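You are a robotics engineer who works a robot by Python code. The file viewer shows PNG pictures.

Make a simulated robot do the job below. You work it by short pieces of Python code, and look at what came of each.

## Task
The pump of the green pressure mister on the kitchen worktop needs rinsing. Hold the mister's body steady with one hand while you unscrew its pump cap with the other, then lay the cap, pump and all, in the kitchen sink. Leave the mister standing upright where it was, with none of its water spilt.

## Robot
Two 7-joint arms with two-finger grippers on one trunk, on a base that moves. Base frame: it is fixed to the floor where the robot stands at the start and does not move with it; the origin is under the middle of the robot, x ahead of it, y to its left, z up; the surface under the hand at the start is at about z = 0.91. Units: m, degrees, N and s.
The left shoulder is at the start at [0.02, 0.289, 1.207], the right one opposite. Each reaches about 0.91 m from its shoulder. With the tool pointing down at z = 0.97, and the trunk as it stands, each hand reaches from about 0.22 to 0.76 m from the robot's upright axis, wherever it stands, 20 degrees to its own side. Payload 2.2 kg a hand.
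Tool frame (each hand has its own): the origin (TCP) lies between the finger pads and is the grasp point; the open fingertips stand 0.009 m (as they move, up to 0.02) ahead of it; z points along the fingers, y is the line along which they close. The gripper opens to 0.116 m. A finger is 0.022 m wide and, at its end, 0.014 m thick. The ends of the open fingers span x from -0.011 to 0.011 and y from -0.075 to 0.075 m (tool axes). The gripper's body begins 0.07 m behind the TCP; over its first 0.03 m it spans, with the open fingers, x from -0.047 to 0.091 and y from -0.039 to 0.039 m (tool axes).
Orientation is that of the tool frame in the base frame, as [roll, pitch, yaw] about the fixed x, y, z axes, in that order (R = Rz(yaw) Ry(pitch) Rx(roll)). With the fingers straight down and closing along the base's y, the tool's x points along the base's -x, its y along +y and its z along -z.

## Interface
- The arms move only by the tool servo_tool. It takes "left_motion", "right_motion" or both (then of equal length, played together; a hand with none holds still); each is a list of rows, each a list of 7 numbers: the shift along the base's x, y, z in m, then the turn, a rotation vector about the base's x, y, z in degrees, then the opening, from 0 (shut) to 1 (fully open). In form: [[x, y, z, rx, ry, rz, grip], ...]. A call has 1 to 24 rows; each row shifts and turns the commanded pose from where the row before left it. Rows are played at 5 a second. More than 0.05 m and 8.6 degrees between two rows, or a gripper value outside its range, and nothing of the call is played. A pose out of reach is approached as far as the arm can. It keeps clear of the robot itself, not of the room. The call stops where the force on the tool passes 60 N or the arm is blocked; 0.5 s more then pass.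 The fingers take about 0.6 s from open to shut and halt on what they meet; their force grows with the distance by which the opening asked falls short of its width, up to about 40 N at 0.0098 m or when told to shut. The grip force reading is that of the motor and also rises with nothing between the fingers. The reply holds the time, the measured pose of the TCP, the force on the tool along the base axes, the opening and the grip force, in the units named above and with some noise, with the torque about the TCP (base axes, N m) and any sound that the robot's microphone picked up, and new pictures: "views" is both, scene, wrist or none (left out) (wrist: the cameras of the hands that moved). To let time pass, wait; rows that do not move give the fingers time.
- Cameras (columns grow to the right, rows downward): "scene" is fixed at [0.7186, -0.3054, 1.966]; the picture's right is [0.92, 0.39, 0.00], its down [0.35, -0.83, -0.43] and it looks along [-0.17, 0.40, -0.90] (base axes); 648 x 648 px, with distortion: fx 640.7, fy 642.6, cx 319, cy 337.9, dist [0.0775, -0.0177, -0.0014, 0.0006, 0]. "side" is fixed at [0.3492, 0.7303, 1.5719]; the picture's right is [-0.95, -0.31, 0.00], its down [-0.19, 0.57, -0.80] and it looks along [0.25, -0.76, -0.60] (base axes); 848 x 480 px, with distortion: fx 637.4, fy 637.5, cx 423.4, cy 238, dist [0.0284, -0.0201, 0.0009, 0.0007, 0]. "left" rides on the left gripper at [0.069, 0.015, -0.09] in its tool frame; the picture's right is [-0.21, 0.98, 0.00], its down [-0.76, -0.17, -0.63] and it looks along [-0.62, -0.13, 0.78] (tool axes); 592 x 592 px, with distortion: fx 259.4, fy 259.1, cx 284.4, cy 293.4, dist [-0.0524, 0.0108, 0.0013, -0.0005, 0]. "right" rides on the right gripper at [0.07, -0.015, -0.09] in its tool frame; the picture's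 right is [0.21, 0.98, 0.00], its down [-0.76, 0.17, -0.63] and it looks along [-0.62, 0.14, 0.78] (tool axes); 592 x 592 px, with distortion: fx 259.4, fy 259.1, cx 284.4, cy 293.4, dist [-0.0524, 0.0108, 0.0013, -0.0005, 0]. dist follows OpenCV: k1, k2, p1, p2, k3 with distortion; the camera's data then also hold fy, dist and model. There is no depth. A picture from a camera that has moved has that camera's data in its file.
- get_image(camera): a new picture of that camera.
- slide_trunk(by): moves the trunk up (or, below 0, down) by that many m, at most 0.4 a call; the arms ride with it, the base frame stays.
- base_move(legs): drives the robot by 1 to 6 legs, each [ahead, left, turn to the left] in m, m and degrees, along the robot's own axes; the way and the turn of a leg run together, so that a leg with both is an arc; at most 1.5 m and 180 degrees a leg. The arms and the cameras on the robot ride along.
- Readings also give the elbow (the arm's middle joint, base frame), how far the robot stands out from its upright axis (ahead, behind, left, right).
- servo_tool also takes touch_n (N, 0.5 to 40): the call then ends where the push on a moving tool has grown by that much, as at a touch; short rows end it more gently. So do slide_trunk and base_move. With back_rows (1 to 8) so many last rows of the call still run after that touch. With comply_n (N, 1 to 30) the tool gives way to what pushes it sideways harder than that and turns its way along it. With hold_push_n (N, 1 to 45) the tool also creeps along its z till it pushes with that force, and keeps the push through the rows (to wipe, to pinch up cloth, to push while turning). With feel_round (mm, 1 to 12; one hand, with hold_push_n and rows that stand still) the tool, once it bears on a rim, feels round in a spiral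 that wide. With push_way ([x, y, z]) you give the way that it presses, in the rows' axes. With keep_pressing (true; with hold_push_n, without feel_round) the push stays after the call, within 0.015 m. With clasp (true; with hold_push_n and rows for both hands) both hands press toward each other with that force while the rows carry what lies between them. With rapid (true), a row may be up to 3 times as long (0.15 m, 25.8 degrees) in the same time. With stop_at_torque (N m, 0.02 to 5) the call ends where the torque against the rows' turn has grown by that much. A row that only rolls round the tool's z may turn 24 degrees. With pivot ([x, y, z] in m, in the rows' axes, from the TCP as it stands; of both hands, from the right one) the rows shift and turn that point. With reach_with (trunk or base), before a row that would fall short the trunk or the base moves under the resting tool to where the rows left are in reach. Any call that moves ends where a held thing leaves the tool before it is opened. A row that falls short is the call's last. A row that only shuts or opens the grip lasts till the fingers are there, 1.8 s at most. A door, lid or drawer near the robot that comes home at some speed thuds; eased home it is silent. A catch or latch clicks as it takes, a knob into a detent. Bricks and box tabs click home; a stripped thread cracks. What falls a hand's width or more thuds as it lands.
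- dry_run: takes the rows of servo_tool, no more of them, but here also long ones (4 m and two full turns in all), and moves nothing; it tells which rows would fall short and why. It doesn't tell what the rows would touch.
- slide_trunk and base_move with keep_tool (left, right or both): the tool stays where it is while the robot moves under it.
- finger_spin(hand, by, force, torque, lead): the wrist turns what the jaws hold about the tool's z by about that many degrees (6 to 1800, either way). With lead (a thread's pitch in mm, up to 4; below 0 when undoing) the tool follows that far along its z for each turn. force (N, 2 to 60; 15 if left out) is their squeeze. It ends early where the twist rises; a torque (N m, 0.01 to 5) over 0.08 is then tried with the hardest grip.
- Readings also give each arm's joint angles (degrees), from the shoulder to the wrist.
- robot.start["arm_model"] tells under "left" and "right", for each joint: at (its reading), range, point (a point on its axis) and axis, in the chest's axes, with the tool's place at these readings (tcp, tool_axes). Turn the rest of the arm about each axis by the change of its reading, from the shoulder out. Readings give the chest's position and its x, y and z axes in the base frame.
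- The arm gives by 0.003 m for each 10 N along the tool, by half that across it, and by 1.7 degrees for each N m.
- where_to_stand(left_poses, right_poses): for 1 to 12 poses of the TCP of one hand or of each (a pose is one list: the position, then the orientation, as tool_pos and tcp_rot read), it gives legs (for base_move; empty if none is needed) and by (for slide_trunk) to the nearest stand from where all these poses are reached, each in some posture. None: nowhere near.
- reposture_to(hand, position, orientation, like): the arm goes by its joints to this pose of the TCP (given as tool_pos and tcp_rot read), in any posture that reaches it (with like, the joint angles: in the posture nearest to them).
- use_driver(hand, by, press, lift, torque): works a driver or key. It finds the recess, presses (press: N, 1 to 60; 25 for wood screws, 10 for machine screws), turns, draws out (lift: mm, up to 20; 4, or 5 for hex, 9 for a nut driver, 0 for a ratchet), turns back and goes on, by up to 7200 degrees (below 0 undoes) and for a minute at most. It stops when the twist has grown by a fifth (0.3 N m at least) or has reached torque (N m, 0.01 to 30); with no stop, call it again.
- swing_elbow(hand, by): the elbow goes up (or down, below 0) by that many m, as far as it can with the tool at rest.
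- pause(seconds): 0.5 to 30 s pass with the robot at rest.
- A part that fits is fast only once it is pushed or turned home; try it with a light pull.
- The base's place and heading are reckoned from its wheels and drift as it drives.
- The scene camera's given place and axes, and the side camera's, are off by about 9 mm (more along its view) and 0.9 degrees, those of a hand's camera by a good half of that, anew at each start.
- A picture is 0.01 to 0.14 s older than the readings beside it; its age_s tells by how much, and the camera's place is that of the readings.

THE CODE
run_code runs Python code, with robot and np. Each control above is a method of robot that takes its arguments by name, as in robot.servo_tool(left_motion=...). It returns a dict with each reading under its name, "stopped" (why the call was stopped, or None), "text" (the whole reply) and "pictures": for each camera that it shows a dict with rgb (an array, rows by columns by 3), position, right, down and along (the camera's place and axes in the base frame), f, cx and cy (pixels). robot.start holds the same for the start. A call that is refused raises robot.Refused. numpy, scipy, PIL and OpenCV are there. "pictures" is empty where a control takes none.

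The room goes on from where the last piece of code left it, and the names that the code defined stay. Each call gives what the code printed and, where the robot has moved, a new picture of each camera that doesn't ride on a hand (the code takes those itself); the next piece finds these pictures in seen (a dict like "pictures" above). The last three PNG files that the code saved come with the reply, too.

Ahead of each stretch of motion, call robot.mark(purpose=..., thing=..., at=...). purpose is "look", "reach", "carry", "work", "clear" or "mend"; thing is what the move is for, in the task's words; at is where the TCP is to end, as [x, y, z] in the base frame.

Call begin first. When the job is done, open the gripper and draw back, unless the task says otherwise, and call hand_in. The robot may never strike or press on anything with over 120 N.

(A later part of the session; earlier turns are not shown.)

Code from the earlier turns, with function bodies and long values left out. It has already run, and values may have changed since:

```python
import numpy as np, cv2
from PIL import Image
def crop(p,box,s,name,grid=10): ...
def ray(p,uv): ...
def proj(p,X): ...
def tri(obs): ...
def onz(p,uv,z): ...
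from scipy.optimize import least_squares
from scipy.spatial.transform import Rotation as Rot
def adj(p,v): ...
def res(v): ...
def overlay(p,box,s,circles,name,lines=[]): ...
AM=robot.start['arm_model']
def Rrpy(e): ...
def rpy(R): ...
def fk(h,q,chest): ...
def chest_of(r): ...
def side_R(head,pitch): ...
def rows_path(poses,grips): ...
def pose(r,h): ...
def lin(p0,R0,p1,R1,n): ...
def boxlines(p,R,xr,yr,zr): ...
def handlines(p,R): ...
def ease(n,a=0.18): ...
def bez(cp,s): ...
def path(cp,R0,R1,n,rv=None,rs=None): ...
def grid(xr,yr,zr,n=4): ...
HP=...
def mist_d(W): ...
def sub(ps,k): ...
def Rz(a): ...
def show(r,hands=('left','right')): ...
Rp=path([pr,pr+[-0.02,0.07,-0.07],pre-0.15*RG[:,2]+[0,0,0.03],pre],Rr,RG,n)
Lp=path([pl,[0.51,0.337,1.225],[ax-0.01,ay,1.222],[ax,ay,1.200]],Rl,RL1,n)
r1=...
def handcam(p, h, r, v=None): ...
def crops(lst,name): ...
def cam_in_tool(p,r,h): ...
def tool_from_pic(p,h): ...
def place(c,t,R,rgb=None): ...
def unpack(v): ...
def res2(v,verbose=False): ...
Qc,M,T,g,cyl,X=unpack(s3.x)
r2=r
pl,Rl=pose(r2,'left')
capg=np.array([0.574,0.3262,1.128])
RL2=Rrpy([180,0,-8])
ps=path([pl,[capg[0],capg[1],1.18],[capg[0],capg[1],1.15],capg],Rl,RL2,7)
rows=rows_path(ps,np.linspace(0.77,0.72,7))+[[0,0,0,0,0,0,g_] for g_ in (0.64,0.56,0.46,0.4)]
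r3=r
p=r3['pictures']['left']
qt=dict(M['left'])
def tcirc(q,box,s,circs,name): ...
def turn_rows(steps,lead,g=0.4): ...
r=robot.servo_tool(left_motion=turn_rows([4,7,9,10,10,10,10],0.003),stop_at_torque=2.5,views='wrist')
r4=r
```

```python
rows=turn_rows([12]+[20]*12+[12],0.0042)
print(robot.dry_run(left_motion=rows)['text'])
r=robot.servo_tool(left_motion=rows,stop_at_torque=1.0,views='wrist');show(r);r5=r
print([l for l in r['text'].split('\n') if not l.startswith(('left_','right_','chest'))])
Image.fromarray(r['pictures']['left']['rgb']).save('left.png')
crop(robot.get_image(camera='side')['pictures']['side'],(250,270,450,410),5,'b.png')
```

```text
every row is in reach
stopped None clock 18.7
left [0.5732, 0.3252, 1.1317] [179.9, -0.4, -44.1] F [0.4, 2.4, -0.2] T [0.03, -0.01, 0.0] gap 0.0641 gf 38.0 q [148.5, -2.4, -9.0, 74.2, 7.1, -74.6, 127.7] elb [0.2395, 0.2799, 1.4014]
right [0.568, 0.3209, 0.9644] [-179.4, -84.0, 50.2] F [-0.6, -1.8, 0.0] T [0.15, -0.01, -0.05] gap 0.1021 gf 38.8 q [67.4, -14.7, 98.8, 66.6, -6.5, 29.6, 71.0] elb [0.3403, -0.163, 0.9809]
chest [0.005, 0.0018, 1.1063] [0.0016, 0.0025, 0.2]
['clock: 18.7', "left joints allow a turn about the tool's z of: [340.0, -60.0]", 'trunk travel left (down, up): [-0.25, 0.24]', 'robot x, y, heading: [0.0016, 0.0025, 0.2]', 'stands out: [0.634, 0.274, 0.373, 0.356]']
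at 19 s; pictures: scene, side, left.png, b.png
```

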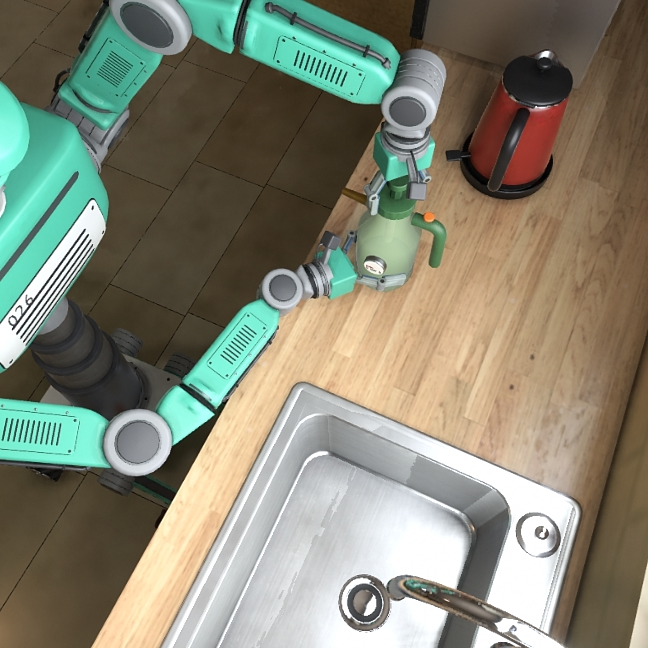

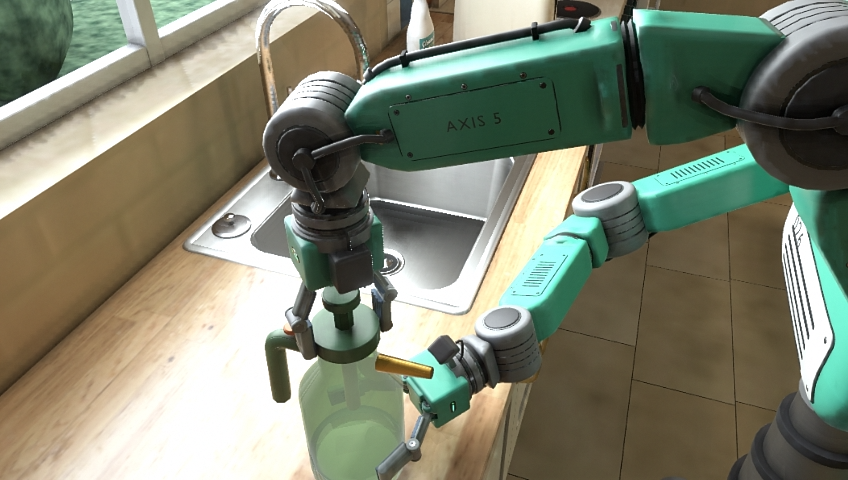

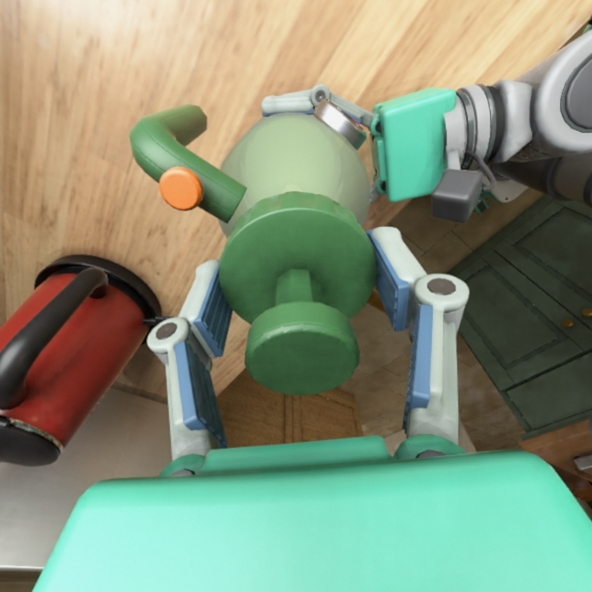

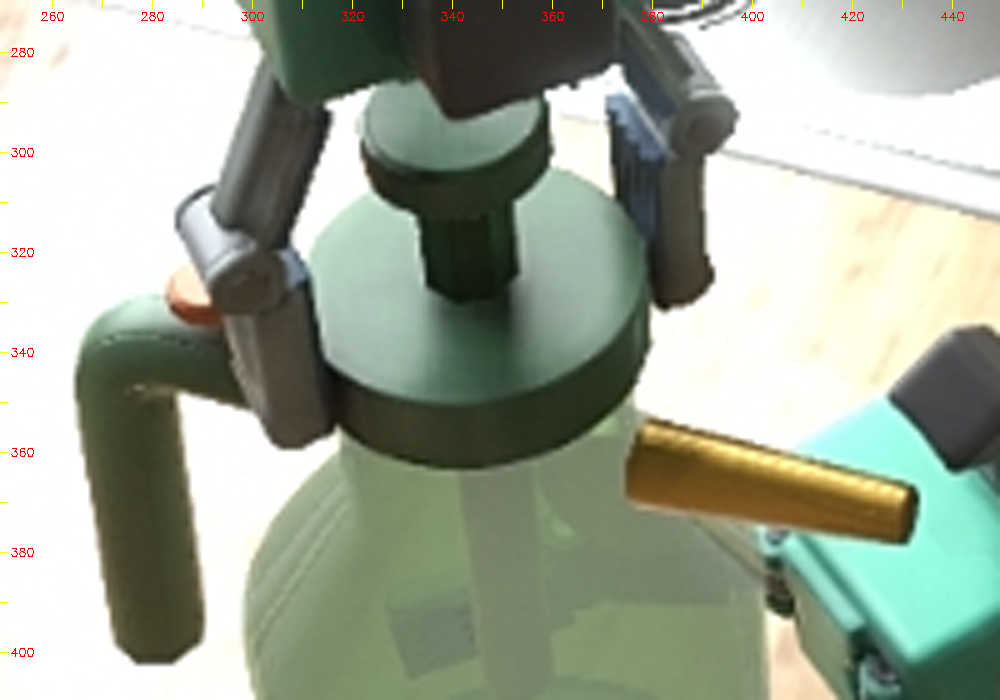

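```python
robot.mark(purpose='work',thing="pump cap",at=[0.574,0.326,1.144])
r=robot.servo_tool(left_motion=[[0,0,0.002,0,0,0,0.4],[0,0,0.002,0,0,0,0.4],[0,0,0.003,0,0,0,0.4],[0,0,0.005,0,0,0,0.4]],touch_n=3,views='none');show(r);r6=r
crop(robot.get_image(camera='side')['pictures']['side'],(250,270,450,410),5,'b.png')
```

```text
stopped None clock 19.9
left [0.5729, 0.325, 1.1442] [179.9, -0.3, -44.2] F [0.9, 2.2, -1.3] T [0.02, -0.02, 0.0] gap 0.0641 gf 37.8 q [149.0, -2.2, -9.1, 73.0, 7.0, -76.3, 127.4] elb [0.235, 0.2798, 1.4049]
right [0.5679, 0.3212, 0.9642] [179.1, -83.7, 51.9] F [-0.3, -2.0, 0.3] T [-0.03, -0.05, 0.07] gap 0.1021 gf 39.3 q [67.6, -14.8, 98.6, 66.6, -6.2, 29.6, 70.9] elb [0.3397, -0.165, 0.981]
chest [0.0052, 0.0018, 1.1063] [0.0016, 0.0025, 0.2]
at 20 s; pictures: scene, side, b.png
```

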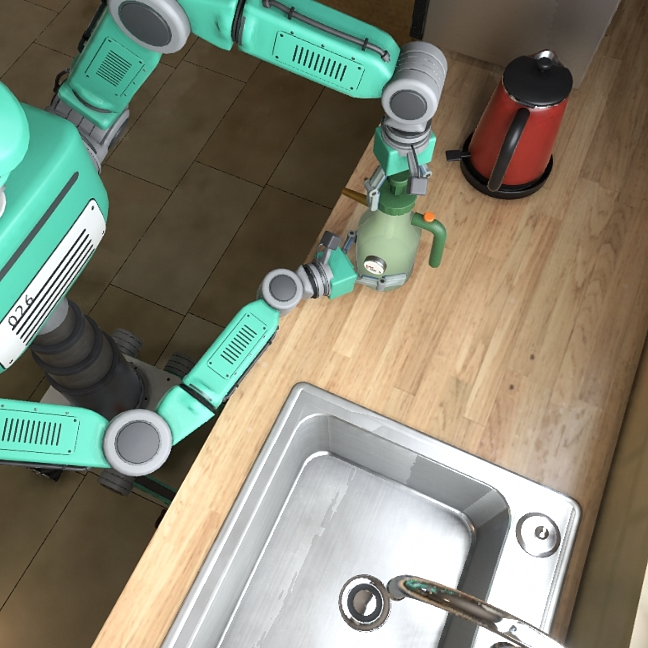

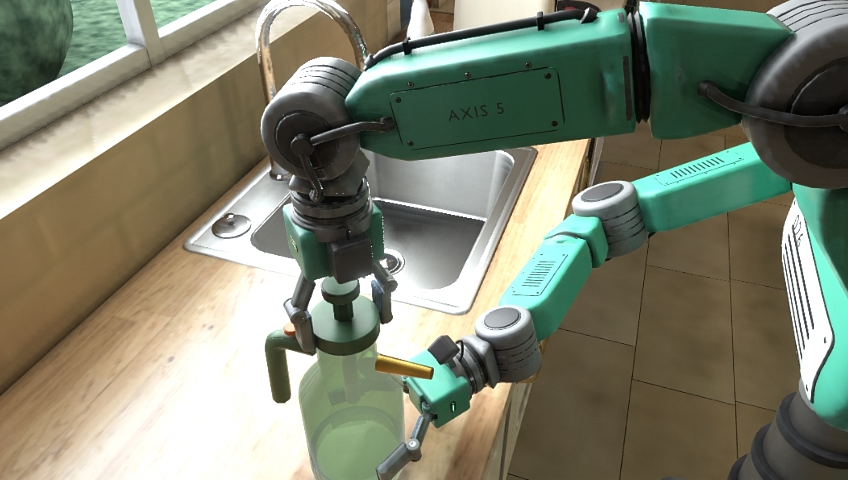

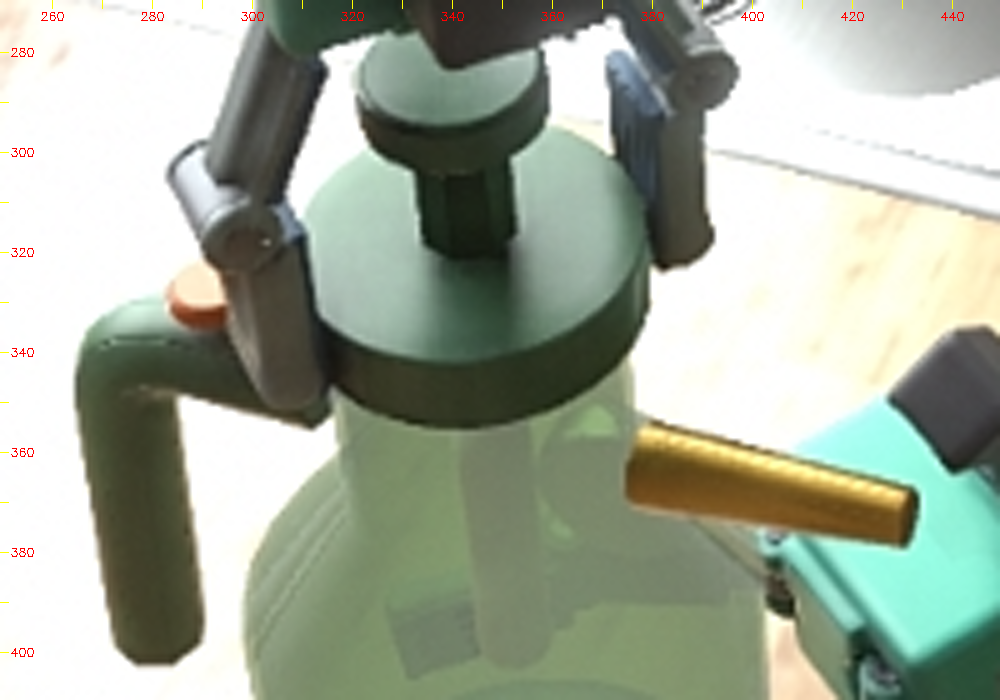

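```python
pl,Rl=pose(r6,'left')
top=pl+[0,0,0.135]
rows=rows_path([(pl+(top-pl)*s,Rl) for s in ease(8,0.3)],[0.4]*8)
print(robot.dry_run(left_motion=rows)['text'])
robot.mark(purpose='carry',thing="pump cap",at=[float(v) for v in top])
r=robot.servo_tool(left_motion=rows,views='wrist');show(r);r7=r
Image.fromarray(r['pictures']['left']['rgb']).save('left.png')
crop(robot.get_image(camera='side')['pictures']['side'],(230,130,450,410),4,'b.png')
```

```text
every row is in reach
stopped None clock 22.0
left [0.5738, 0.3252, 1.2796] [179.8, -0.2, -44.2] F [0.1, -0.8, 0.3] T [-0.01, -0.02, 0.03] gap 0.0641 gf 38.5 q [147.0, -1.1, -10.6, 46.2, 7.0, -100.9, 128.8] elb [0.2442, 0.2889, 1.3964]
right [0.568, 0.3214, 0.9642] [179.1, -83.8, 51.9] F [-0.9, -0.8, -0.4] T [-0.01, -0.08, -0.1] gap 0.1021 gf 39.1 q [67.6, -14.8, 98.6, 66.5, -6.2, 29.6, 70.9] elb [0.3407, -0.1682, 0.9784]
chest [0.0052, 0.0018, 1.1063] [0.0016, 0.0025, 0.2]
at 22 s; pictures: scene, side, left.png, b.png
```

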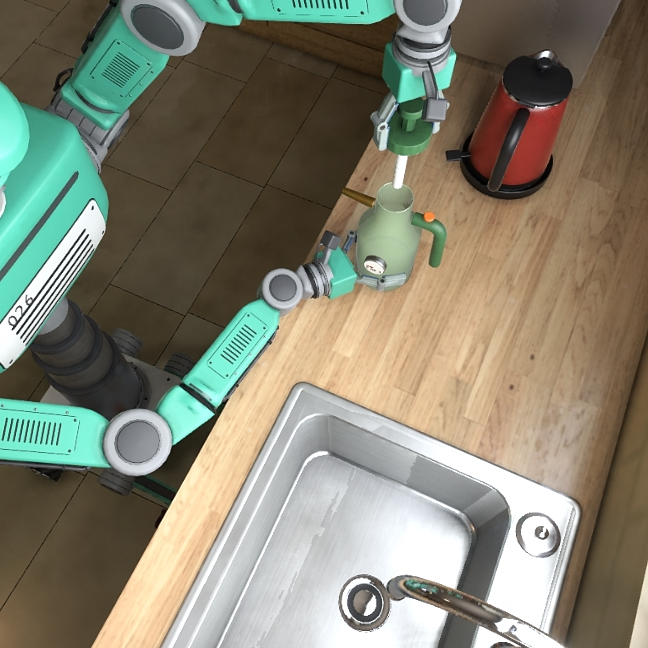

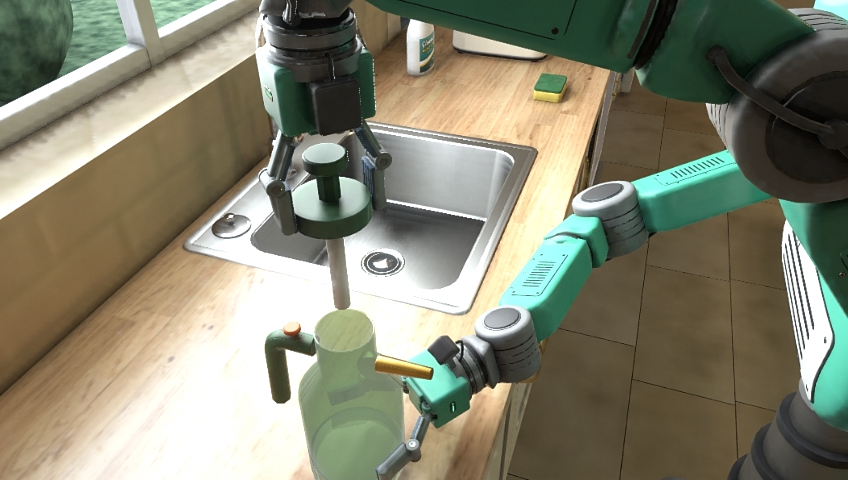

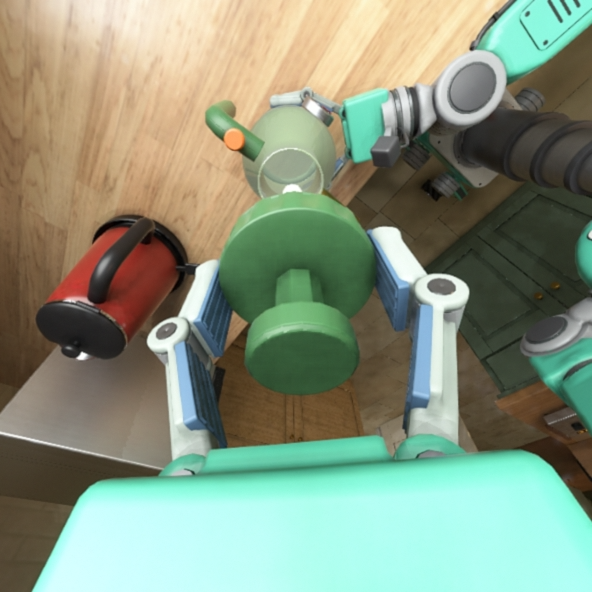

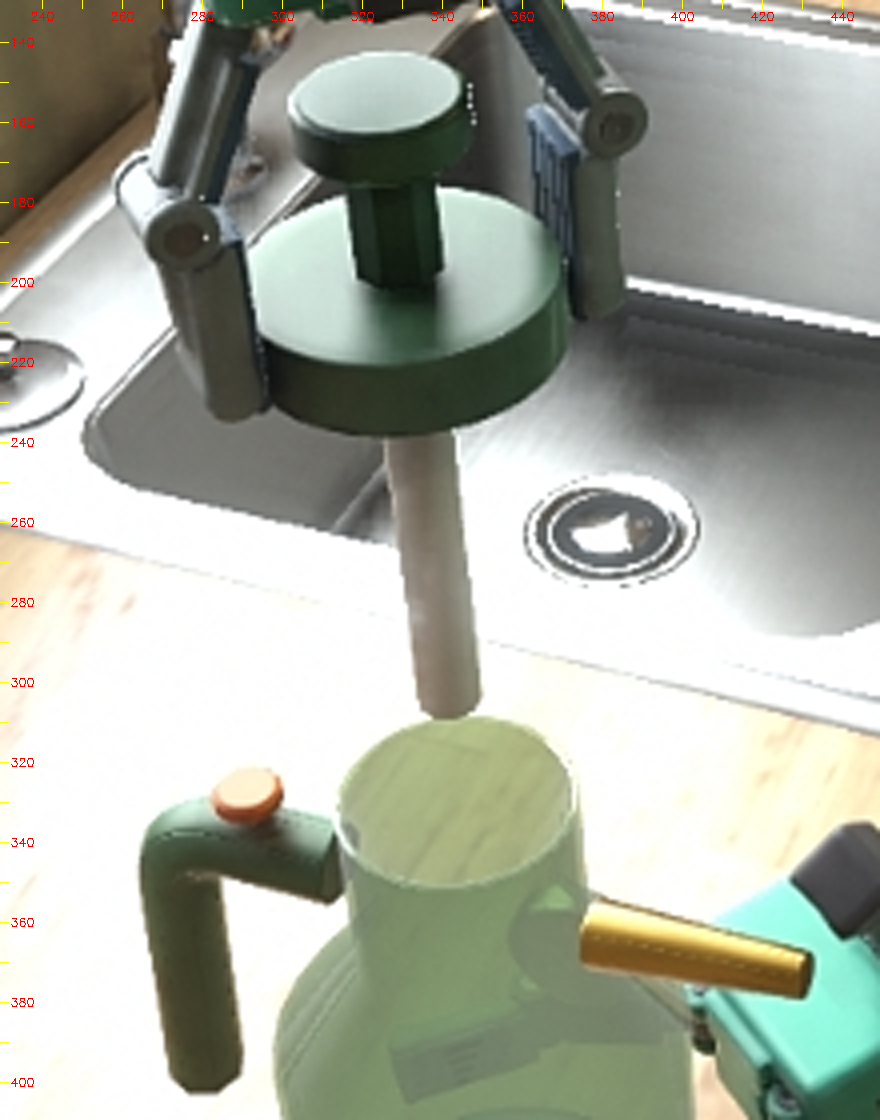

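```python
zt=0.91
print('tip',tri([(Qc['side'],(341.5,304)),(Qc['scene'],(397.5,185))]))
for n_,uv in [('basin front',(285,445)),('basin front',(190,640)),('basin left',(335,417)),('basin left',(490,485)),('basin back',(509,525)),('edge',(93,645)),('edge',(240,385)),('edge',(345,190))]:
    print(n_,onz(Qc['scene'],uv,zt))
for n_,uv in [('floor front',(300,472)),('floor front',(220,640)),('floor left',(340,456)),('floor back',(474,540))]:
    print(n_,onz(Qc['scene'],uv,0.737))
for n_,uv,z in [('basin right',(68,185),zt),('basin right',(82,230),zt),('floor right',(124,170),.737),('floor right',(131,220),.737)]:
    print(n_,onz(Qc['right'],uv,z))
for uv,z in [((420,137),zt),((480,147),zt),((400,203),.737),((470,216),.737)]: print('side',onz(Qc['side'],uv,z))
print('tap tip',tri([(Qc['scene'],(397,588)),(Qc['side'],(364,89))]))
def env_d(W):
    W=np.atleast_2d(W);x,y,z=W.T
    sl=np.clip((0.912-z)/0.175,0,1)*0.014
    cx0,cy0,hx,hy,rc=0.7365,-0.214,0.190-sl,0.227-sl,0.05
    qx,qy=np.abs(x-cx0)-hx+rc,np.abs(y-cy0)-hy+rc
    ins=-(np.hypot(np.maximum(qx,0),np.maximum(qy,0))+np.minimum(np.maximum(qx,qy),0)-rc)
    ins=np.maximum(ins,0.42+0.02*y-x)
    dz=z-0.912
    d=np.where(ins>0,np.hypot(ins,np.maximum(dz,0)),np.where(dz>0,dz,np.maximum(ins,dz)))
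    tap=[(0.78,-0.217,1.115),(0.785,-0.217,1.18),(0.82,-0.217,1.245),(0.88,-0.217,1.27),(0.94,-0.217,1.245),(0.975,-0.217,1.18),(0.975,-0.217,0.91)]
    for a,b in zip(tap[:-1],tap[1:]):
        a,b=np.array(a),np.array(b);t=np.clip((W-a)@(b-a)/((b-a)@(b-a)),0,1)
        d=np.minimum(d,np.linalg.norm(W-a-t[:,None]*(b-a),axis=1)-0.014)
    return d
def hand_pts(gap):
    h=gap/2
    return np.vstack([grid((-.013,.013),(h,h+.022),(.018,-.04)),grid((-.013,.013),(-h,-h-.022),(.018,-.04)),
     grid((-.028,.028),(-.039,.039),(-.072,-.13)),grid((-.047,-.028),(-.02,.02),(-.075,-.13)),grid((.055,.10),(-.005,.035),(-.072,-.13)),grid((-.036,.036),(-.036,.036),(-.13,-.17))])
th=np.linspace(0,2*np.pi,12,endpoint=False)
CAP=np.vstack([np.stack([r_*np.cos(th),r_*np.sin(th),z+0*th],1) for r_,z in[(.034,.003),(.034,.020),(.0075,.07),(.0075,.124)]])
def ik(h,p,R,chest,q0,elb_w=0.0,elb_dir=np.array([0,0,1.])):
    lo,hi=np.array(AM[h]['range']).T
    def f(q):
        t,Rq,J=fk(h,q,chest)
        return np.r_[(t-p)*100,Rot.from_matrix(Rq@R.T).as_rotvec()*30,(q-q0)*0.002,elb_w*(2-J[3]@elb_dir)]
    s=least_squares(f,np.clip(q0,lo+1,hi-1),bounds=(lo,hi))
    return s.x,np.linalg.norm(s.fun[:6])
def arm_clear(h,q,chest):
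    t,R,J=fk(h,q,chest)
    seg=lambda a,b:a+np.linspace(0,1,15)[:,None]*(b-a)
    return (env_d(seg(J[5],J[4]))-0.052).min(),(env_d(seg(J[3],J[1]))-0.06).min(),J[3]
def chest_at(bx,by,hd,z=1.1063): return np.array([bx,by,z]),Rz(hd)
ql=np.array(r7['left_joint angles'])
for (bx,by,hd) in [(0.0,0.0,-35),(0.03,-0.05,-35),(0.05,-0.08,-30),(0.1,-0.35,0)]:
  for head,al,tip in [(-80,22,(0.735,-0.385)),(-88,22,(0.695,-0.395)),(-70,22,(0.785,-0.385))]:
    R=side_R(head,al);p=np.r_[tip,0.737+0.007]-0.124*R[:,2]
    ch=chest_at(bx,by,hd)
    q=ql.copy()
    p0=np.array([bx,by,0])+Rz(hd)@pose(r7,'left')[0];R0=Rz(hd)@pose(r7,'left')[1]
    for pp,RR in lin(p0,R0,p,R,6)[1:]: q,e=ik('left',pp,RR,ch,q)
    print((bx,by,hd),head,np.round(q),round(e,2),np.round(arm_clear('left',q,ch)[:2],3),arm_clear('left',q,ch)[2],'hand',env_d(p+hand_pts(.09)@R.T).min().round(3),(p+hand_pts(.09)@R.T)[:,2].min().round(3))
```

```text
tip (array([0.5743, 0.3241, 1.1563]), [array([-0.4, -0. ]), array([-0.3, -0. ])])
basin front [ 0.5474 -0.0629  0.91  ]
basin front [ 0.5418 -0.3816  0.91  ]
basin left [0.6054 0.0156 0.91  ]
basin left [0.8807 0.0108 0.91  ]
basin back [ 0.9258 -0.0374  0.91  ]
edge [ 0.4152 -0.4417  0.91  ]
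edge [0.43   0.0031 0.91  ]
edge [0.4376 0.4642 0.91  ]
floor front [ 0.5677 -0.0589  0.737 ]
floor front [ 0.5597 -0.3736  0.737 ]
floor left [0.6262 0.0003 0.737 ]
floor back [ 0.9093 -0.0441  0.737 ]
basin right [ 0.6145 -0.4465  0.91  ]
basin right [ 0.7032 -0.4433  0.91  ]
floor right [ 0.6298 -0.4328  0.737 ]
floor right [ 0.7571 -0.4327  0.737 ]
side [ 0.7613 -0.4515  0.91  ]
side [ 0.6263 -0.449   0.91  ]
side [ 0.807  -0.4372  0.737 ]
side [ 0.6377 -0.4374  0.737 ]
tap tip (array([ 0.7813, -0.2175,  1.1165]), [array([-0.1, -0. ]), array([-0.,  0.])])
(0.0, 0.0, -35) -80 [ 77.  31.  71.  60.  24. -14.  63.] 0.0 [-0.042  0.052] [0.5296 0.1757 1.024 ] hand 0.086 0.772
(0.0, 0.0, -35) -88 [ 81.  28.  61.  58.  32. -24.  59.] 0.0 [-0.03   0.071] [0.5303 0.1568 1.0427] hand 0.067 0.772
(0.0, 0.0, -35) -70 [72. 30. 81. 58.  8. -4. 76.] 0.0 [-0.045  0.03 ] [0.5228 0.1712 1.0017] hand 0.1 0.772
(0.03, -0.05, -35) -80 [72. 42. 79. 76. 13. -8. 66.] 0.0 [-0.048  0.042] [0.5599 0.1969 1.0138] hand 0.086 0.772
(0.03, -0.05, -35) -88 [ 78.  39.  69.  75.  24. -16.  57.] 0.0 [-0.037  0.065] [0.5659 0.1795 1.037 ] hand 0.067 0.772
(0.03, -0.05, -35) -70 [69. 40. 85. 75. -7.  2. 86.] 0.0 [-0.047  0.027] [0.556  0.1894 0.9989] hand 0.1 0.772
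(0.05, -0.08, -30) -80 [73. 39. 77. 78. 13. -8. 65.] 0.0 [-0.047  0.043] [0.5587 0.1957 1.0151] hand 0.086 0.772
(0.05, -0.08, -30) -88 [ 79.  37.  68.  77.  24. -16.  57.] 0.0 [-0.037  0.066] [0.5653 0.1787 1.0379] hand 0.067 0.772
(0.05, -0.08, -30) -70 [70. 38. 84. 77. -5.  2. 84.] 0.0 [-0.047  0.027] [0.5547 0.1888 0.999 ] hand 0.1 0.772
(0.1, -0.35, 0) -80 [ 88.  24.  48.  68.  32. -39.  53.] 0.0 [-0.003  0.104] [0.4578 0.0615 1.076 ] hand 0.086 0.772
(0.1, -0.35, 0) -88 [ 89.  21.  44.  67.  31. -46.  53.] 0.0 [0.006 0.111] [0.4628 0.0486 1.0834] hand 0.067 0.772
(0.1, -0.35, 0) -70 [ 84.  25.  57.  69.  30. -28.  55.] 0.0 [-0.003  0.086] [0.4534 0.0674 1.0576] hand 0.1 0.772
at 22 s; pictures: none, as the robot has not moved
```

```python
def jac(h,q,chest):
    m=AM[h];R=np.eye(3);t=np.zeros(3);ps=[];axs=[]
    for i in range(7):
        p=np.array(m['point'][i]);a=np.array(m['axis'][i]);a=a/np.linalg.norm(a)
        ps.append(R@p+t);axs.append(R@a)
        Ri=Rot.from_rotvec(a*np.radians(q[i]-m['at'][i])).as_matrix()
        t=t+R@(p-Ri@p);R=R@Ri
    tcp=R@np.array(m['tcp'])+t;cp,cR=chest
    J=np.array([np.r_[cR@np.cross(a,tcp-p),cR@a] for p,a in zip(ps,axs)]).T
    return cp+cR@tcp,cR@R@np.array(m['tool_axes']).T,J
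def follow(h,q,chest,poses,it=3):
    q=np.array(q,float);out=[];lo,hi=np.array(AM[h]['range']).T
    for p,R in poses:
        for k in range(it):
            t,Rq,J=jac(h,q,chest)
            e=np.r_[p-t,Rot.from_matrix(R@Rq.T).as_rotvec()]
            q=np.clip(q+np.degrees(J.T@np.linalg.solve(J@J.T+1e-5*np.eye(6),e)),lo,hi)
        out.append(q.copy())
    return out
print(follow('left',[166.3,22.2,17.8,87.5,-25.1,-85.6,15.5],chest_of(r1),Lp)[-1].round(1),r1['left_joint angles'])
print(follow('right',[158.2,-0.4,33.3,83.3,-11.8,-78.1,33.9],chest_of(r1),Rp)[-1].round(1),r1['right_joint angles'])
p4,R4=pose(r4,'left')
print(follow('left',r4['left_joint angles'],chest_of(r1),[(p4,Rz(a)@R4) for a in np.linspace(0,264,27)])[-1].round(1),r5['left_joint angles'])
print(follow('left',r6['left_joint angles'],chest_of(r1),lin(*pose(r6,'left'),*pose(r7,'left'),8))[-1].round(1),r7['left_joint angles'])
print(follow('left',r2['left_joint angles'],chest_of(r1),lin(*pose(r2,'left'),*pose(r3,'left'),8))[-1].round(1),r3['left_joint angles'])
```

```text
[ 135.7   29.4   54.5   63.3  -51.7 -100.  -143.3] [136.8, 29.3, 54.0, 63.8, -50.9, -100.2, -143.1]
[64.4 -6.  98.9 84.5 -6.1 38.1 68.6] [65.4, -5.6, 98.0, 85.6, -6.4, 39.0, 70.1]
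[147.4  -2.2  -9.2  73.7   7.1 -74.1 127.4] [148.5, -2.4, -9.0, 74.2, 7.1, -74.6, 127.7]
[ 145.5   -0.5   -9.8   44.2    6.3 -101.6  129.3] [147.0, -1.1, -10.6, 46.2, 7.0, -100.9, 128.8]
[ 131.9   33.9   55.2   73.9  -55.8  -92.1 -158. ] [132.5, 34.1, 55.6, 74.9, -55.9, -92.4, -157.0]
at 22 s; pictures: none, as the robot has not moved
```

```python
import time
pL,RL=pose(r7,'left');HPL=hand_pts(0.085)
def sink_path(p0,R0,head,al,tip,n=12,up=0.012):
    R=side_R(head,al);p=np.r_[tip,0.737+0.007+up]-0.124*R[:,2]
    w0=p0-0.208*R0[:,2];w1=p-0.208*R[:,2]
    rv=Rot.from_matrix(R@R0.T).as_rotvec();out=[]
    for s in ease(n):
        Rs=Rot.from_rotvec(rv*min(1,s/0.85)).as_matrix()@R0
        w=bez([w0,[w1[0],w1[1],w0[2]*0.6+w1[2]*0.4],w1],s)
        out.append((w+0.208*Rs[:,2],Rs))
    return out
def evalp(bx,by,hd,head,al,tip,dz=0,q0=ql,verbose=False):
    ch=chest_at(bx,by,hd,1.1063+dz)
    p0=np.array([bx,by,dz])+Rz(hd)@pL;R0=Rz(hd)@RL
    ps=sink_path(p0,R0,head,al,tip,10,0)
    qs=follow('left',q0,ch,ps,2)
    ca=[arm_clear('left',q,ch) for q in qs]
    chand=[env_d(p+HPL@R.T).min() for p,R in ps];ccap=[env_d(p+CAP@R.T).min() for p,R in ps]
    err=np.linalg.norm(fk('left',qs[-1],ch)[0]-ps[-1][0])
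    return dict(fore=round(min(c[0] for c in ca),3),upper=round(min(c[1] for c in ca),3),hand=round(min(chand),3),cap=round(min(ccap),3),err=round(err,3),q=qs[-1].round(),elb=ca[-1][2].round(3))
t0=time.time()
for base in [(0.1,-0.35,0),(0.1,-0.45,0),(0.1,-0.55,0),(0.06,-0.3,-15),(0.05,-0.25,-30),(0.06,-0.4,-15)]:
    for head,al,tip in [(-90,24,(0.70,-0.395)),(-75,24,(0.78,-0.395)),(-60,24,(0.85,-0.39))]:
        print(base,head,evalp(*base,head,al,tip))
print(time.time()-t0)
```

```text
(0.1, -0.35, 0) -90 {'fore': np.float64(0.021), 'upper': np.float64(0.121), 'hand': np.float64(0.027), 'cap': np.float64(0.03), 'err': np.float64(0.0), 'q': array([ 91.,  18.,  40.,  64.,  32., -50.,  54.]), 'elb': array([0.469, 0.029, 1.093])}
(0.1, -0.35, 0) -75 {'fore': np.float64(0.021), 'upper': np.float64(0.107), 'hand': np.float64(0.002), 'cap': np.float64(0.018), 'err': np.float64(0.0), 'q': array([ 89.,  19.,  47.,  63.,  35., -36.,  57.]), 'elb': array([0.467, 0.034, 1.079])}
(0.1, -0.35, 0) -60 {'fore': np.float64(0.019), 'upper': np.float64(0.081), 'hand': np.float64(-0.009), 'cap': np.float64(0.005), 'err': np.float64(0.0), 'q': array([ 83.,  21.,  59.,  63.,  32., -18.,  59.]), 'elb': array([0.462, 0.039, 1.053])}
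(0.1, -0.45, 0) -90 {'fore': np.float64(0.034), 'upper': np.float64(0.126), 'hand': np.float64(0.014), 'cap': np.float64(0.02), 'err': np.float64(0.0), 'q': array([ 92.,  26.,  35.,  62.,  30., -59.,  52.]), 'elb': array([ 0.453, -0.023,  1.098])}
(0.1, -0.45, 0) -75 {'fore': np.float64(0.032), 'upper': np.float64(0.117), 'hand': np.float64(0.012), 'cap': np.float64(0.003), 'err': np.float64(0.0), 'q': array([ 91.,  27.,  41.,  62.,  35., -45.,  55.]), 'elb': array([ 0.451, -0.018,  1.089])}
(0.1, -0.45, 0) -60 {'fore': np.float64(0.022), 'upper': np.float64(0.099), 'hand': np.float64(0.003), 'cap': np.float64(-0.007), 'err': np.float64(0.0), 'q': array([ 87.,  28.,  52.,  64.,  35., -28.,  57.]), 'elb': array([ 0.446, -0.012,  1.071])}
(0.1, -0.55, 0) -90 {'fore': np.float64(0.028), 'upper': np.float64(0.119), 'hand': np.float64(-0.01), 'cap': np.float64(0.029), 'err': np.float64(0.0), 'q': array([ 91.,  31.,  31.,  55.,  29., -70.,  51.]), 'elb': array([ 0.437, -0.09 ,  1.091])}
(0.1, -0.55, 0) -75 {'fore': np.float64(0.027), 'upper': np.float64(0.114), 'hand': np.float64(-0.012), 'cap': np.float64(0.014), 'err': np.float64(0.0), 'q': array([ 90.,  32.,  36.,  55.,  34., -57.,  55.]), 'elb': array([ 0.436, -0.088,  1.086])}
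(0.1, -0.55, 0) -60 {'fore': np.float64(0.021), 'upper': np.float64(0.108), 'hand': np.float64(-0.012), 'cap': np.float64(0.008), 'err': np.float64(0.0), 'q': array([ 89.,  33.,  44.,  59.,  37., -40.,  57.]), 'elb': array([ 0.431, -0.081,  1.08 ])}
(0.06, -0.3, -15) -90 {'fore': np.float64(0.011), 'upper': np.float64(0.128), 'hand': np.float64(0.003), 'cap': np.float64(0.019), 'err': np.float64(0.0), 'q': array([ 93.,  34.,  42.,  73.,  33., -41.,  51.]), 'elb': array([0.502, 0.069, 1.1  ])}
(0.06, -0.3, -15) -75 {'fore': np.float64(0.008), 'upper': np.float64(0.105), 'hand': np.float64(0.0), 'cap': np.float64(0.001), 'err': np.float64(0.0), 'q': array([ 88.,  36.,  53.,  72.,  34., -26.,  54.]), 'elb': array([0.498, 0.079, 1.077])}
(0.06, -0.3, -15) -60 {'fore': np.float64(-0.001), 'upper': np.float64(0.064), 'hand': np.float64(0.002), 'cap': np.float64(-0.003), 'err': np.float64(0.0), 'q': array([78., 37., 71., 72., 24., -8., 62.]), 'elb': array([0.49 , 0.086, 1.036])}
(0.05, -0.25, -30) -90 {'fore': np.float64(-0.001), 'upper': np.float64(0.126), 'hand': np.float64(-0.005), 'cap': np.float64(0.03), 'err': np.float64(0.0), 'q': array([ 93.,  54.,  46.,  87.,  31., -29.,  47.]), 'elb': array([0.55 , 0.116, 1.098])}
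(0.05, -0.25, -30) -75 {'fore': np.float64(-0.012), 'upper': np.float64(0.087), 'hand': np.float64(-0.011), 'cap': np.float64(0.022), 'err': np.float64(0.0), 'q': array([ 80.,  57.,  66.,  87.,  27., -14.,  53.]), 'elb': array([0.54 , 0.133, 1.059])}
(0.05, -0.25, -30) -60 {'fore': np.float64(-0.019), 'upper': np.float64(0.047), 'hand': np.float64(-0.013), 'cap': np.float64(0.018), 'err': np.float64(0.0), 'q': array([67., 56., 86., 86., -1.,  3., 81.]), 'elb': array([0.532, 0.131, 1.019])}
(0.06, -0.4, -15) -90 {'fore': np.float64(0.024), 'upper': np.float64(0.139), 'hand': np.float64(-0.008), 'cap': np.float64(0.025), 'err': np.float64(0.0), 'q': array([ 96.,  42.,  36.,  74.,  31., -49.,  49.]), 'elb': array([0.483, 0.022, 1.111])}
(0.06, -0.4, -15) -75 {'fore': np.float64(0.024), 'upper': np.float64(0.122), 'hand': np.float64(-0.01), 'cap': np.float64(0.013), 'err': np.float64(0.0), 'q': array([ 92.,  44.,  45.,  74.,  34., -36.,  52.]), 'elb': array([0.479, 0.031, 1.094])}
(0.06, -0.4, -15) -60 {'fore': np.float64(0.021), 'upper': np.float64(0.088), 'hand': np.float64(-0.014), 'cap': np.float64(0.008), 'err': np.float64(0.0), 'q': array([ 83.,  47.,  62.,  75.,  31., -18.,  55.]), 'elb': array([0.47 , 0.042, 1.06 ])}
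1.3743023872375488
at 22 s; pictures: none, as the robot has not moved
```

```python
def sink_path(p0,R0,head,al,tip,n=12,up=0.012,xin=0.02):
    R=side_R(head,al);p=np.r_[tip,0.737+0.007+up]-0.124*R[:,2]
    w0=p0-0.208*R0[:,2];w1=p-0.208*R[:,2]
    a0=np.degrees(np.arctan2(R0[1,0],R0[0,0]));al0=np.degrees(np.arcsin(np.clip(-R0[2,2],-1,1)))
    E=Rot.from_matrix(R0@side_R(a0,al0).T).as_rotvec();out=[]
    for s in ease(n):
        u=min(1,s/0.5);u=1-(1-u)**1.6
        v=np.interp(s,[0,0.15,0.35,0.8,0.93,1],[0,0.06,0.24,0.88,0.99,1])
        Rs=Rot.from_rotvec(E*(1-u)).as_matrix()@side_R(a0+(head-a0)*u,al0+(al-al0)*v)
        w=bez([w0,[w1[0]-xin*2,w1[1]+0.01,w0[2]*0.6+w1[2]*0.4],[w1[0],w1[1],w0[2]*0.25+w1[2]*0.75],w1],s)
        out.append((w+0.208*Rs[:,2],Rs))
    return out
fmt=lambda d:{k:(v.tolist() if hasattr(v,'tolist') else v) for k,v in d.items()}
for base in [(0.11,-0.40,0),(0.11,-0.45,0),(0.13,-0.43,0)]:
  for dz in (0,-0.08):
    for head,al,tip in [(-90,22,(0.70,-0.395)),(-90,22,(0.72,-0.395)),(-96,22,(0.69,-0.395))]:
        print(base,dz,head,tip,fmt(evalp(*base,head,al,tip,dz)))
print('toaster',onz(Qc['side'],(455,52),.91),onz(Qc['side'],(545,60),.91),'bottle',onz(Qc['side'],(420,73),.91),'sponge',onz(Qc['side'],(548,98),.91))
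pr,Rr=pose(r7,'right')
Rrest=side_R(38,6);rest=np.array([0.47,-0.17,1.06])
b0=pr-0.035*Rr[:,2]
RW=[(pr,Rr)]*3+[(pr-d_*Rr[:,2],Rr) for d_ in(0.008,0.024,0.048)]
b0=RW[-1][0];n=12
ss=np.r_[0,np.cumsum([0.8,.9,1,1,1,1,1,1,1,.9,.6,.3])];ss/=ss[-1]
rv=Rot.from_matrix(Rrest@Rr.T).as_rotvec()
RW+=[(bez([b0,b0-0.13*Rr[:,2]+[0,0,0.01],rest+[-0.02,0.14,-0.01],rest],s),Rot.from_rotvec(rv*s).as_matrix()@Rr) for s in ss[1:]]
qs=follow('right',r7['right_joint angles'],chest_of(r7),RW)
for (p,R),q in zip(RW,qs):
    c=arm_clear('right',q,chest_of(r7));print(p,mist_d(p+HP@R.T).min().round(3),env_d(p+HP@R.T).min().round(3),round(c[0],3),round(c[1],3),c[2],q.round())
```

```text
(0.11, -0.4, 0) 0 -90 (0.7, -0.395) {'fore': 0.014, 'upper': 0.113, 'hand': 0.064, 'cap': 0.03, 'err': 0.0, 'q': [90.0, 25.0, 43.0, 66.0, 28.0, -53.0, 53.0], 'elb': [0.465, 0.021, 1.085]}
(0.11, -0.4, 0) 0 -90 (0.72, -0.395) {'fore': 0.018, 'upper': 0.105, 'hand': 0.052, 'cap': 0.03, 'err': 0.0, 'q': [88.0, 22.0, 42.0, 59.0, 28.0, -56.0, 55.0], 'elb': [0.471, 0.004, 1.077]}
(0.11, -0.4, 0) 0 -96 (0.69, -0.395) {'fore': 0.022, 'upper': 0.107, 'hand': 0.059, 'cap': 0.03, 'err': 0.0, 'q': [89.0, 21.0, 40.0, 58.0, 27.0, -62.0, 53.0], 'elb': [0.473, -0.003, 1.079]}
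(0.11, -0.4, 0) -0.08 -90 (0.7, -0.395) {'fore': 0.008, 'upper': 0.092, 'hand': 0.057, 'cap': 0.03, 'err': 0.0, 'q': [101.0, 27.0, 39.0, 74.0, 29.0, -51.0, 57.0], 'elb': [0.458, 0.034, 1.069]}
(0.11, -0.4, 0) -0.08 -90 (0.72, -0.395) {'fore': 0.012, 'upper': 0.085, 'hand': 0.048, 'cap': 0.03, 'err': 0.0, 'q': [100.0, 24.0, 39.0, 68.0, 30.0, -55.0, 58.0], 'elb': [0.465, 0.019, 1.062]}
(0.11, -0.4, 0) -0.08 -96 (0.69, -0.395) {'fore': 0.015, 'upper': 0.087, 'hand': 0.051, 'cap': 0.03, 'err': 0.0, 'q': [100.0, 23.0, 37.0, 67.0, 29.0, -60.0, 57.0], 'elb': [0.467, 0.012, 1.064]}
(0.11, -0.45, 0) 0 -90 (0.7, -0.395) {'fore': 0.023, 'upper': 0.115, 'hand': 0.062, 'cap': 0.03, 'err': 0.0, 'q': [90.0, 28.0, 40.0, 64.0, 27.0, -58.0, 52.0], 'elb': [0.456, -0.008, 1.087]}
(0.11, -0.45, 0) 0 -90 (0.72, -0.395) {'fore': 0.027, 'upper': 0.106, 'hand': 0.05, 'cap': 0.03, 'err': 0.0, 'q': [89.0, 25.0, 39.0, 57.0, 28.0, -62.0, 54.0], 'elb': [0.463, -0.025, 1.078]}
(0.11, -0.45, 0) 0 -96 (0.69, -0.395) {'fore': 0.03, 'upper': 0.107, 'hand': 0.057, 'cap': 0.03, 'err': 0.0, 'q': [89.0, 24.0, 37.0, 56.0, 27.0, -67.0, 52.0], 'elb': [0.465, -0.031, 1.079]}
(0.11, -0.45, 0) -0.08 -90 (0.7, -0.395) {'fore': 0.017, 'upper': 0.094, 'hand': 0.045, 'cap': 0.03, 'err': 0.0, 'q': [102.0, 30.0, 36.0, 73.0, 29.0, -57.0, 56.0], 'elb': [0.447, 0.005, 1.071]}
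(0.11, -0.45, 0) -0.08 -90 (0.72, -0.395) {'fore': 0.021, 'upper': 0.087, 'hand': 0.037, 'cap': 0.03, 'err': 0.0, 'q': [100.0, 28.0, 36.0, 67.0, 29.0, -60.0, 57.0], 'elb': [0.456, -0.01, 1.063]}
(0.11, -0.45, 0) -0.08 -96 (0.69, -0.395) {'fore': 0.024, 'upper': 0.088, 'hand': 0.04, 'cap': 0.03, 'err': 0.0, 'q': [101.0, 27.0, 34.0, 66.0, 28.0, -65.0, 56.0], 'elb': [0.458, -0.016, 1.065]}
(0.13, -0.43, 0) 0 -90 (0.7, -0.395) {'fore': 0.015, 'upper': 0.121, 'hand': 0.055, 'cap': 0.03, 'err': 0.0, 'q': [91.0, 30.0, 42.0, 71.0, 26.0, -52.0, 51.0], 'elb': [0.472, 0.02, 1.093]}
(0.13, -0.43, 0) 0 -90 (0.72, -0.395) {'fore': 0.019, 'upper': 0.115, 'hand': 0.042, 'cap': 0.03, 'err': 0.0, 'q': [90.0, 27.0, 41.0, 65.0, 27.0, -56.0, 52.0], 'elb': [0.48, 0.004, 1.087]}
(0.13, -0.43, 0) 0 -96 (0.69, -0.395) {'fore': 0.023, 'upper': 0.118, 'hand': 0.05, 'cap': 0.03, 'err': 0.0, 'q': [91.0, 26.0, 39.0, 64.0, 26.0, -61.0, 51.0], 'elb': [0.483, -0.002, 1.09]}
(0.13, -0.43, 0) -0.08 -90 (0.7, -0.395) {'fore': 0.01, 'upper': 0.096, 'hand': 0.038, 'cap': 0.03, 'err': 0.0, 'q': [103.0, 32.0, 38.0, 79.0, 28.0, -51.0, 55.0], 'elb': [0.463, 0.032, 1.077]}
(0.13, -0.43, 0) -0.08 -90 (0.72, -0.395) {'fore': 0.013, 'upper': 0.091, 'hand': 0.03, 'cap': 0.03, 'err': 0.0, 'q': [102.0, 29.0, 37.0, 74.0, 29.0, -54.0, 56.0], 'elb': [0.471, 0.017, 1.071]}
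(0.13, -0.43, 0) -0.08 -96 (0.69, -0.395) {'fore': 0.017, 'upper': 0.093, 'hand': 0.033, 'cap': 0.03, 'err': 0.0, 'q': [102.0, 28.0, 36.0, 73.0, 27.0, -60.0, 55.0], 'elb': [0.474, 0.011, 1.074]}
toaster [ 0.8292 -0.954   0.91  ] [ 0.5805 -0.9723  0.91  ] bottle [ 0.8745 -0.7838  0.91  ] sponge [ 0.5314 -0.7347  0.91  ]
[0.568  0.3214 0.9642] 0.001 0.014 0.015 0.044 [ 0.3394 -0.1616  0.9808] [ 68. -16.  99.  65.  -6.  28.  71.]
[0.568  0.3214 0.9642] 0.001 0.014 0.015 0.044 [ 0.3394 -0.1616  0.9808] [ 68. -16.  99.  65.  -6.  28.  71.]
[0.568  0.3214 0.9642] 0.001 0.014 0.015 0.044 [ 0.3394 -0.1616  0.9808] [ 68. -16.  99.  65.  -6.  28.  71.]
[0.563  0.3152 0.9651] 0.001 0.014 0.015 0.04 [ 0.3416 -0.1699  0.9785] [ 67. -14.  98.  67.  -6.  30.  71.]
[0.553  0.3029 0.9668] 0.004 0.016 0.013 0.034 [ 0.3453 -0.1856  0.9743] [ 67. -12.  98.  73.  -6.  32.  71.]
[0.538  0.2843 0.9694] 0.016 0.019 0.011 0.028 [ 0.3493 -0.2076  0.9688] [66. -8. 98. 80. -6. 36. 70.]
[0.5207 0.2595 0.9754] 0.029 0.025 0.012 0.021 [ 0.3521 -0.2324  0.9634] [66. -4. 98. 88. -6. 41. 70.]
[0.5041 0.2274 0.9833] 0.06 0.033 0.014 0.017 [ 0.3542 -0.2621  0.9598] [65.  1. 98. 97. -5. 46. 70.]
[0.4892 0.1875 0.993 ] 0.095 0.042 0.02 0.015 [ 0.3547 -0.2977  0.9586] [ 65.   6.  99. 106.  -5.  51.  69.]
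[0.4777 0.1441 1.0035] 0.131 0.053 0.027 0.018 [ 0.3523 -0.3361  0.9606] [ 65.  12.  99. 115.  -3.  55.  69.]
[0.4693 0.0981 1.0141] 0.167 0.063 0.037 0.025 [ 0.3459 -0.3776  0.9657] [ 66.  19. 101. 122.  -2.  57.  69.]
[0.4639 0.0504 1.0246] 0.204 0.074 0.051 0.039 [ 0.3341 -0.4218  0.974 ] [ 66.  26. 102. 129.   0.  58.  69.]
[0.461  0.0022 1.0346] 0.242 0.084 0.069 0.06 [ 0.3154 -0.4677  0.9857] [ 66.  34. 104. 135.   2.  57.  69.]
[ 0.4606 -0.0458  1.0436] 0.281 0.093 0.091 0.09 [ 0.2888 -0.5132  1.0004] [ 67.  43. 106. 139.   5.  54.  70.]
[ 0.4623 -0.0924  1.0511] 0.32 0.1 0.117 0.127 [ 0.2547 -0.5548  1.0173] [ 67.  51. 108. 141.   8.  49.  71.]
[ 0.4655 -0.1325  1.0565] 0.354 0.106 0.142 0.164 [ 0.2199 -0.5861  1.0331] [ 67.  59. 109. 142.  10.  44.  71.]
[ 0.4684 -0.1578  1.059 ] 0.376 0.108 0.148 0.189 [ 0.1964 -0.6028  1.0433] [ 67.  64. 110. 142.  11.  40.  71.]
[ 0.47 -0.17  1.06] 0.386 0.109 0.148 0.201 [ 0.185  -0.6098  1.0481] [ 67.  66. 110. 142.  11.  38.  72.]
at 22 s; pictures: none, as the robot has not moved
```

```python
Rrest=side_R(38,6);rest=np.array([0.50,-0.16,1.09])
RW=[(pr,Rr)]*3+[(pr-d_*Rr[:,2],Rr) for d_ in(0.008,0.025,0.048)]
b0=RW[-1][0]
ss=np.r_[0,np.cumsum([0.75,.9,1,1,1,1,1,1,1,.9,.6,.3])];ss/=ss[-1]
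rv=Rot.from_matrix(Rrest@Rr.T).as_rotvec()
RW+=[(bez([b0,b0-0.13*Rr[:,2]+[0,0,0.05],rest+[-0.02,0.15,0],rest],s),Rot.from_rotvec(rv*s).as_matrix()@Rr) for s in ss[1:]]
qs=follow('right',r7['right_joint angles'],chest_of(r7),RW)
tab=[(mist_d(p+HP@R.T).min(),*arm_clear('right',q,chest_of(r7))[:2],q[3]) for (p,R),q in zip(RW,qs)]
print(np.round(tab,3)[3:])
rows=rows_path(RW,[0.94]+[1]*30)
print(np.linalg.norm(np.array(rows)[:,:3],axis=1).max())
d=robot.dry_run(right_motion=rows)['text'];print(d)
if d.startswith('every') and np.linalg.norm(np.array(rows)[:,:3],axis=1).max()<=0.05:
    robot.mark(purpose='clear',thing="green pressure mister's body",at=[float(v) for v in rest])
    r=robot.servo_tool(right_motion=rows,views='none');show(r);r8=r
```

```text
[[  0.001   0.015   0.04   67.463]
 [  0.004   0.013   0.034  72.984]
 [  0.016   0.011   0.028  79.822]
 [  0.025   0.017   0.024  88.003]
 [  0.056   0.024   0.022  96.818]
 [  0.088   0.033   0.023 105.585]
 [  0.122   0.044   0.027 113.384]
 [  0.155   0.056   0.036 120.216]
 [  0.189   0.069   0.049 126.013]
 [  0.225   0.084   0.067 130.665]
 [  0.263   0.102   0.09  134.07 ]
 [  0.302   0.121   0.12  136.179]
 [  0.337   0.14    0.151 137.007]
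 [  0.36    0.153   0.173 137.051]
 [  0.371   0.158   0.183 136.939]]
0.04801159291817481
every row is in reach
stopped None clock 27.3
left [0.5727, 0.3219, 1.2799] [179.9, -0.1, -44.2] F [0.2, -0.7, -1.0] T [0.01, -0.01, -0.01] gap 0.0641 gf 38.0 q [146.7, -0.9, -10.6, 45.9, 7.0, -101.0, 128.7] elb [0.2462, 0.29, 1.3936]
right [0.5005, -0.1589, 1.0883] [-179.3, -84.2, 37.5] F [0.1, -0.6, 0.1] T [0.0, 0.01, -0.02] gap 0.1143 gf 0.1 q [73.9, 62.0, 109.3, 137.3, 19.4, 38.5, 68.0] elb [0.2136, -0.598, 1.0603]
chest [0.0036, -0.0023, 1.1048] [0.0016, 0.0025, 0.2]
at 27 s; pictures: scene, side
```

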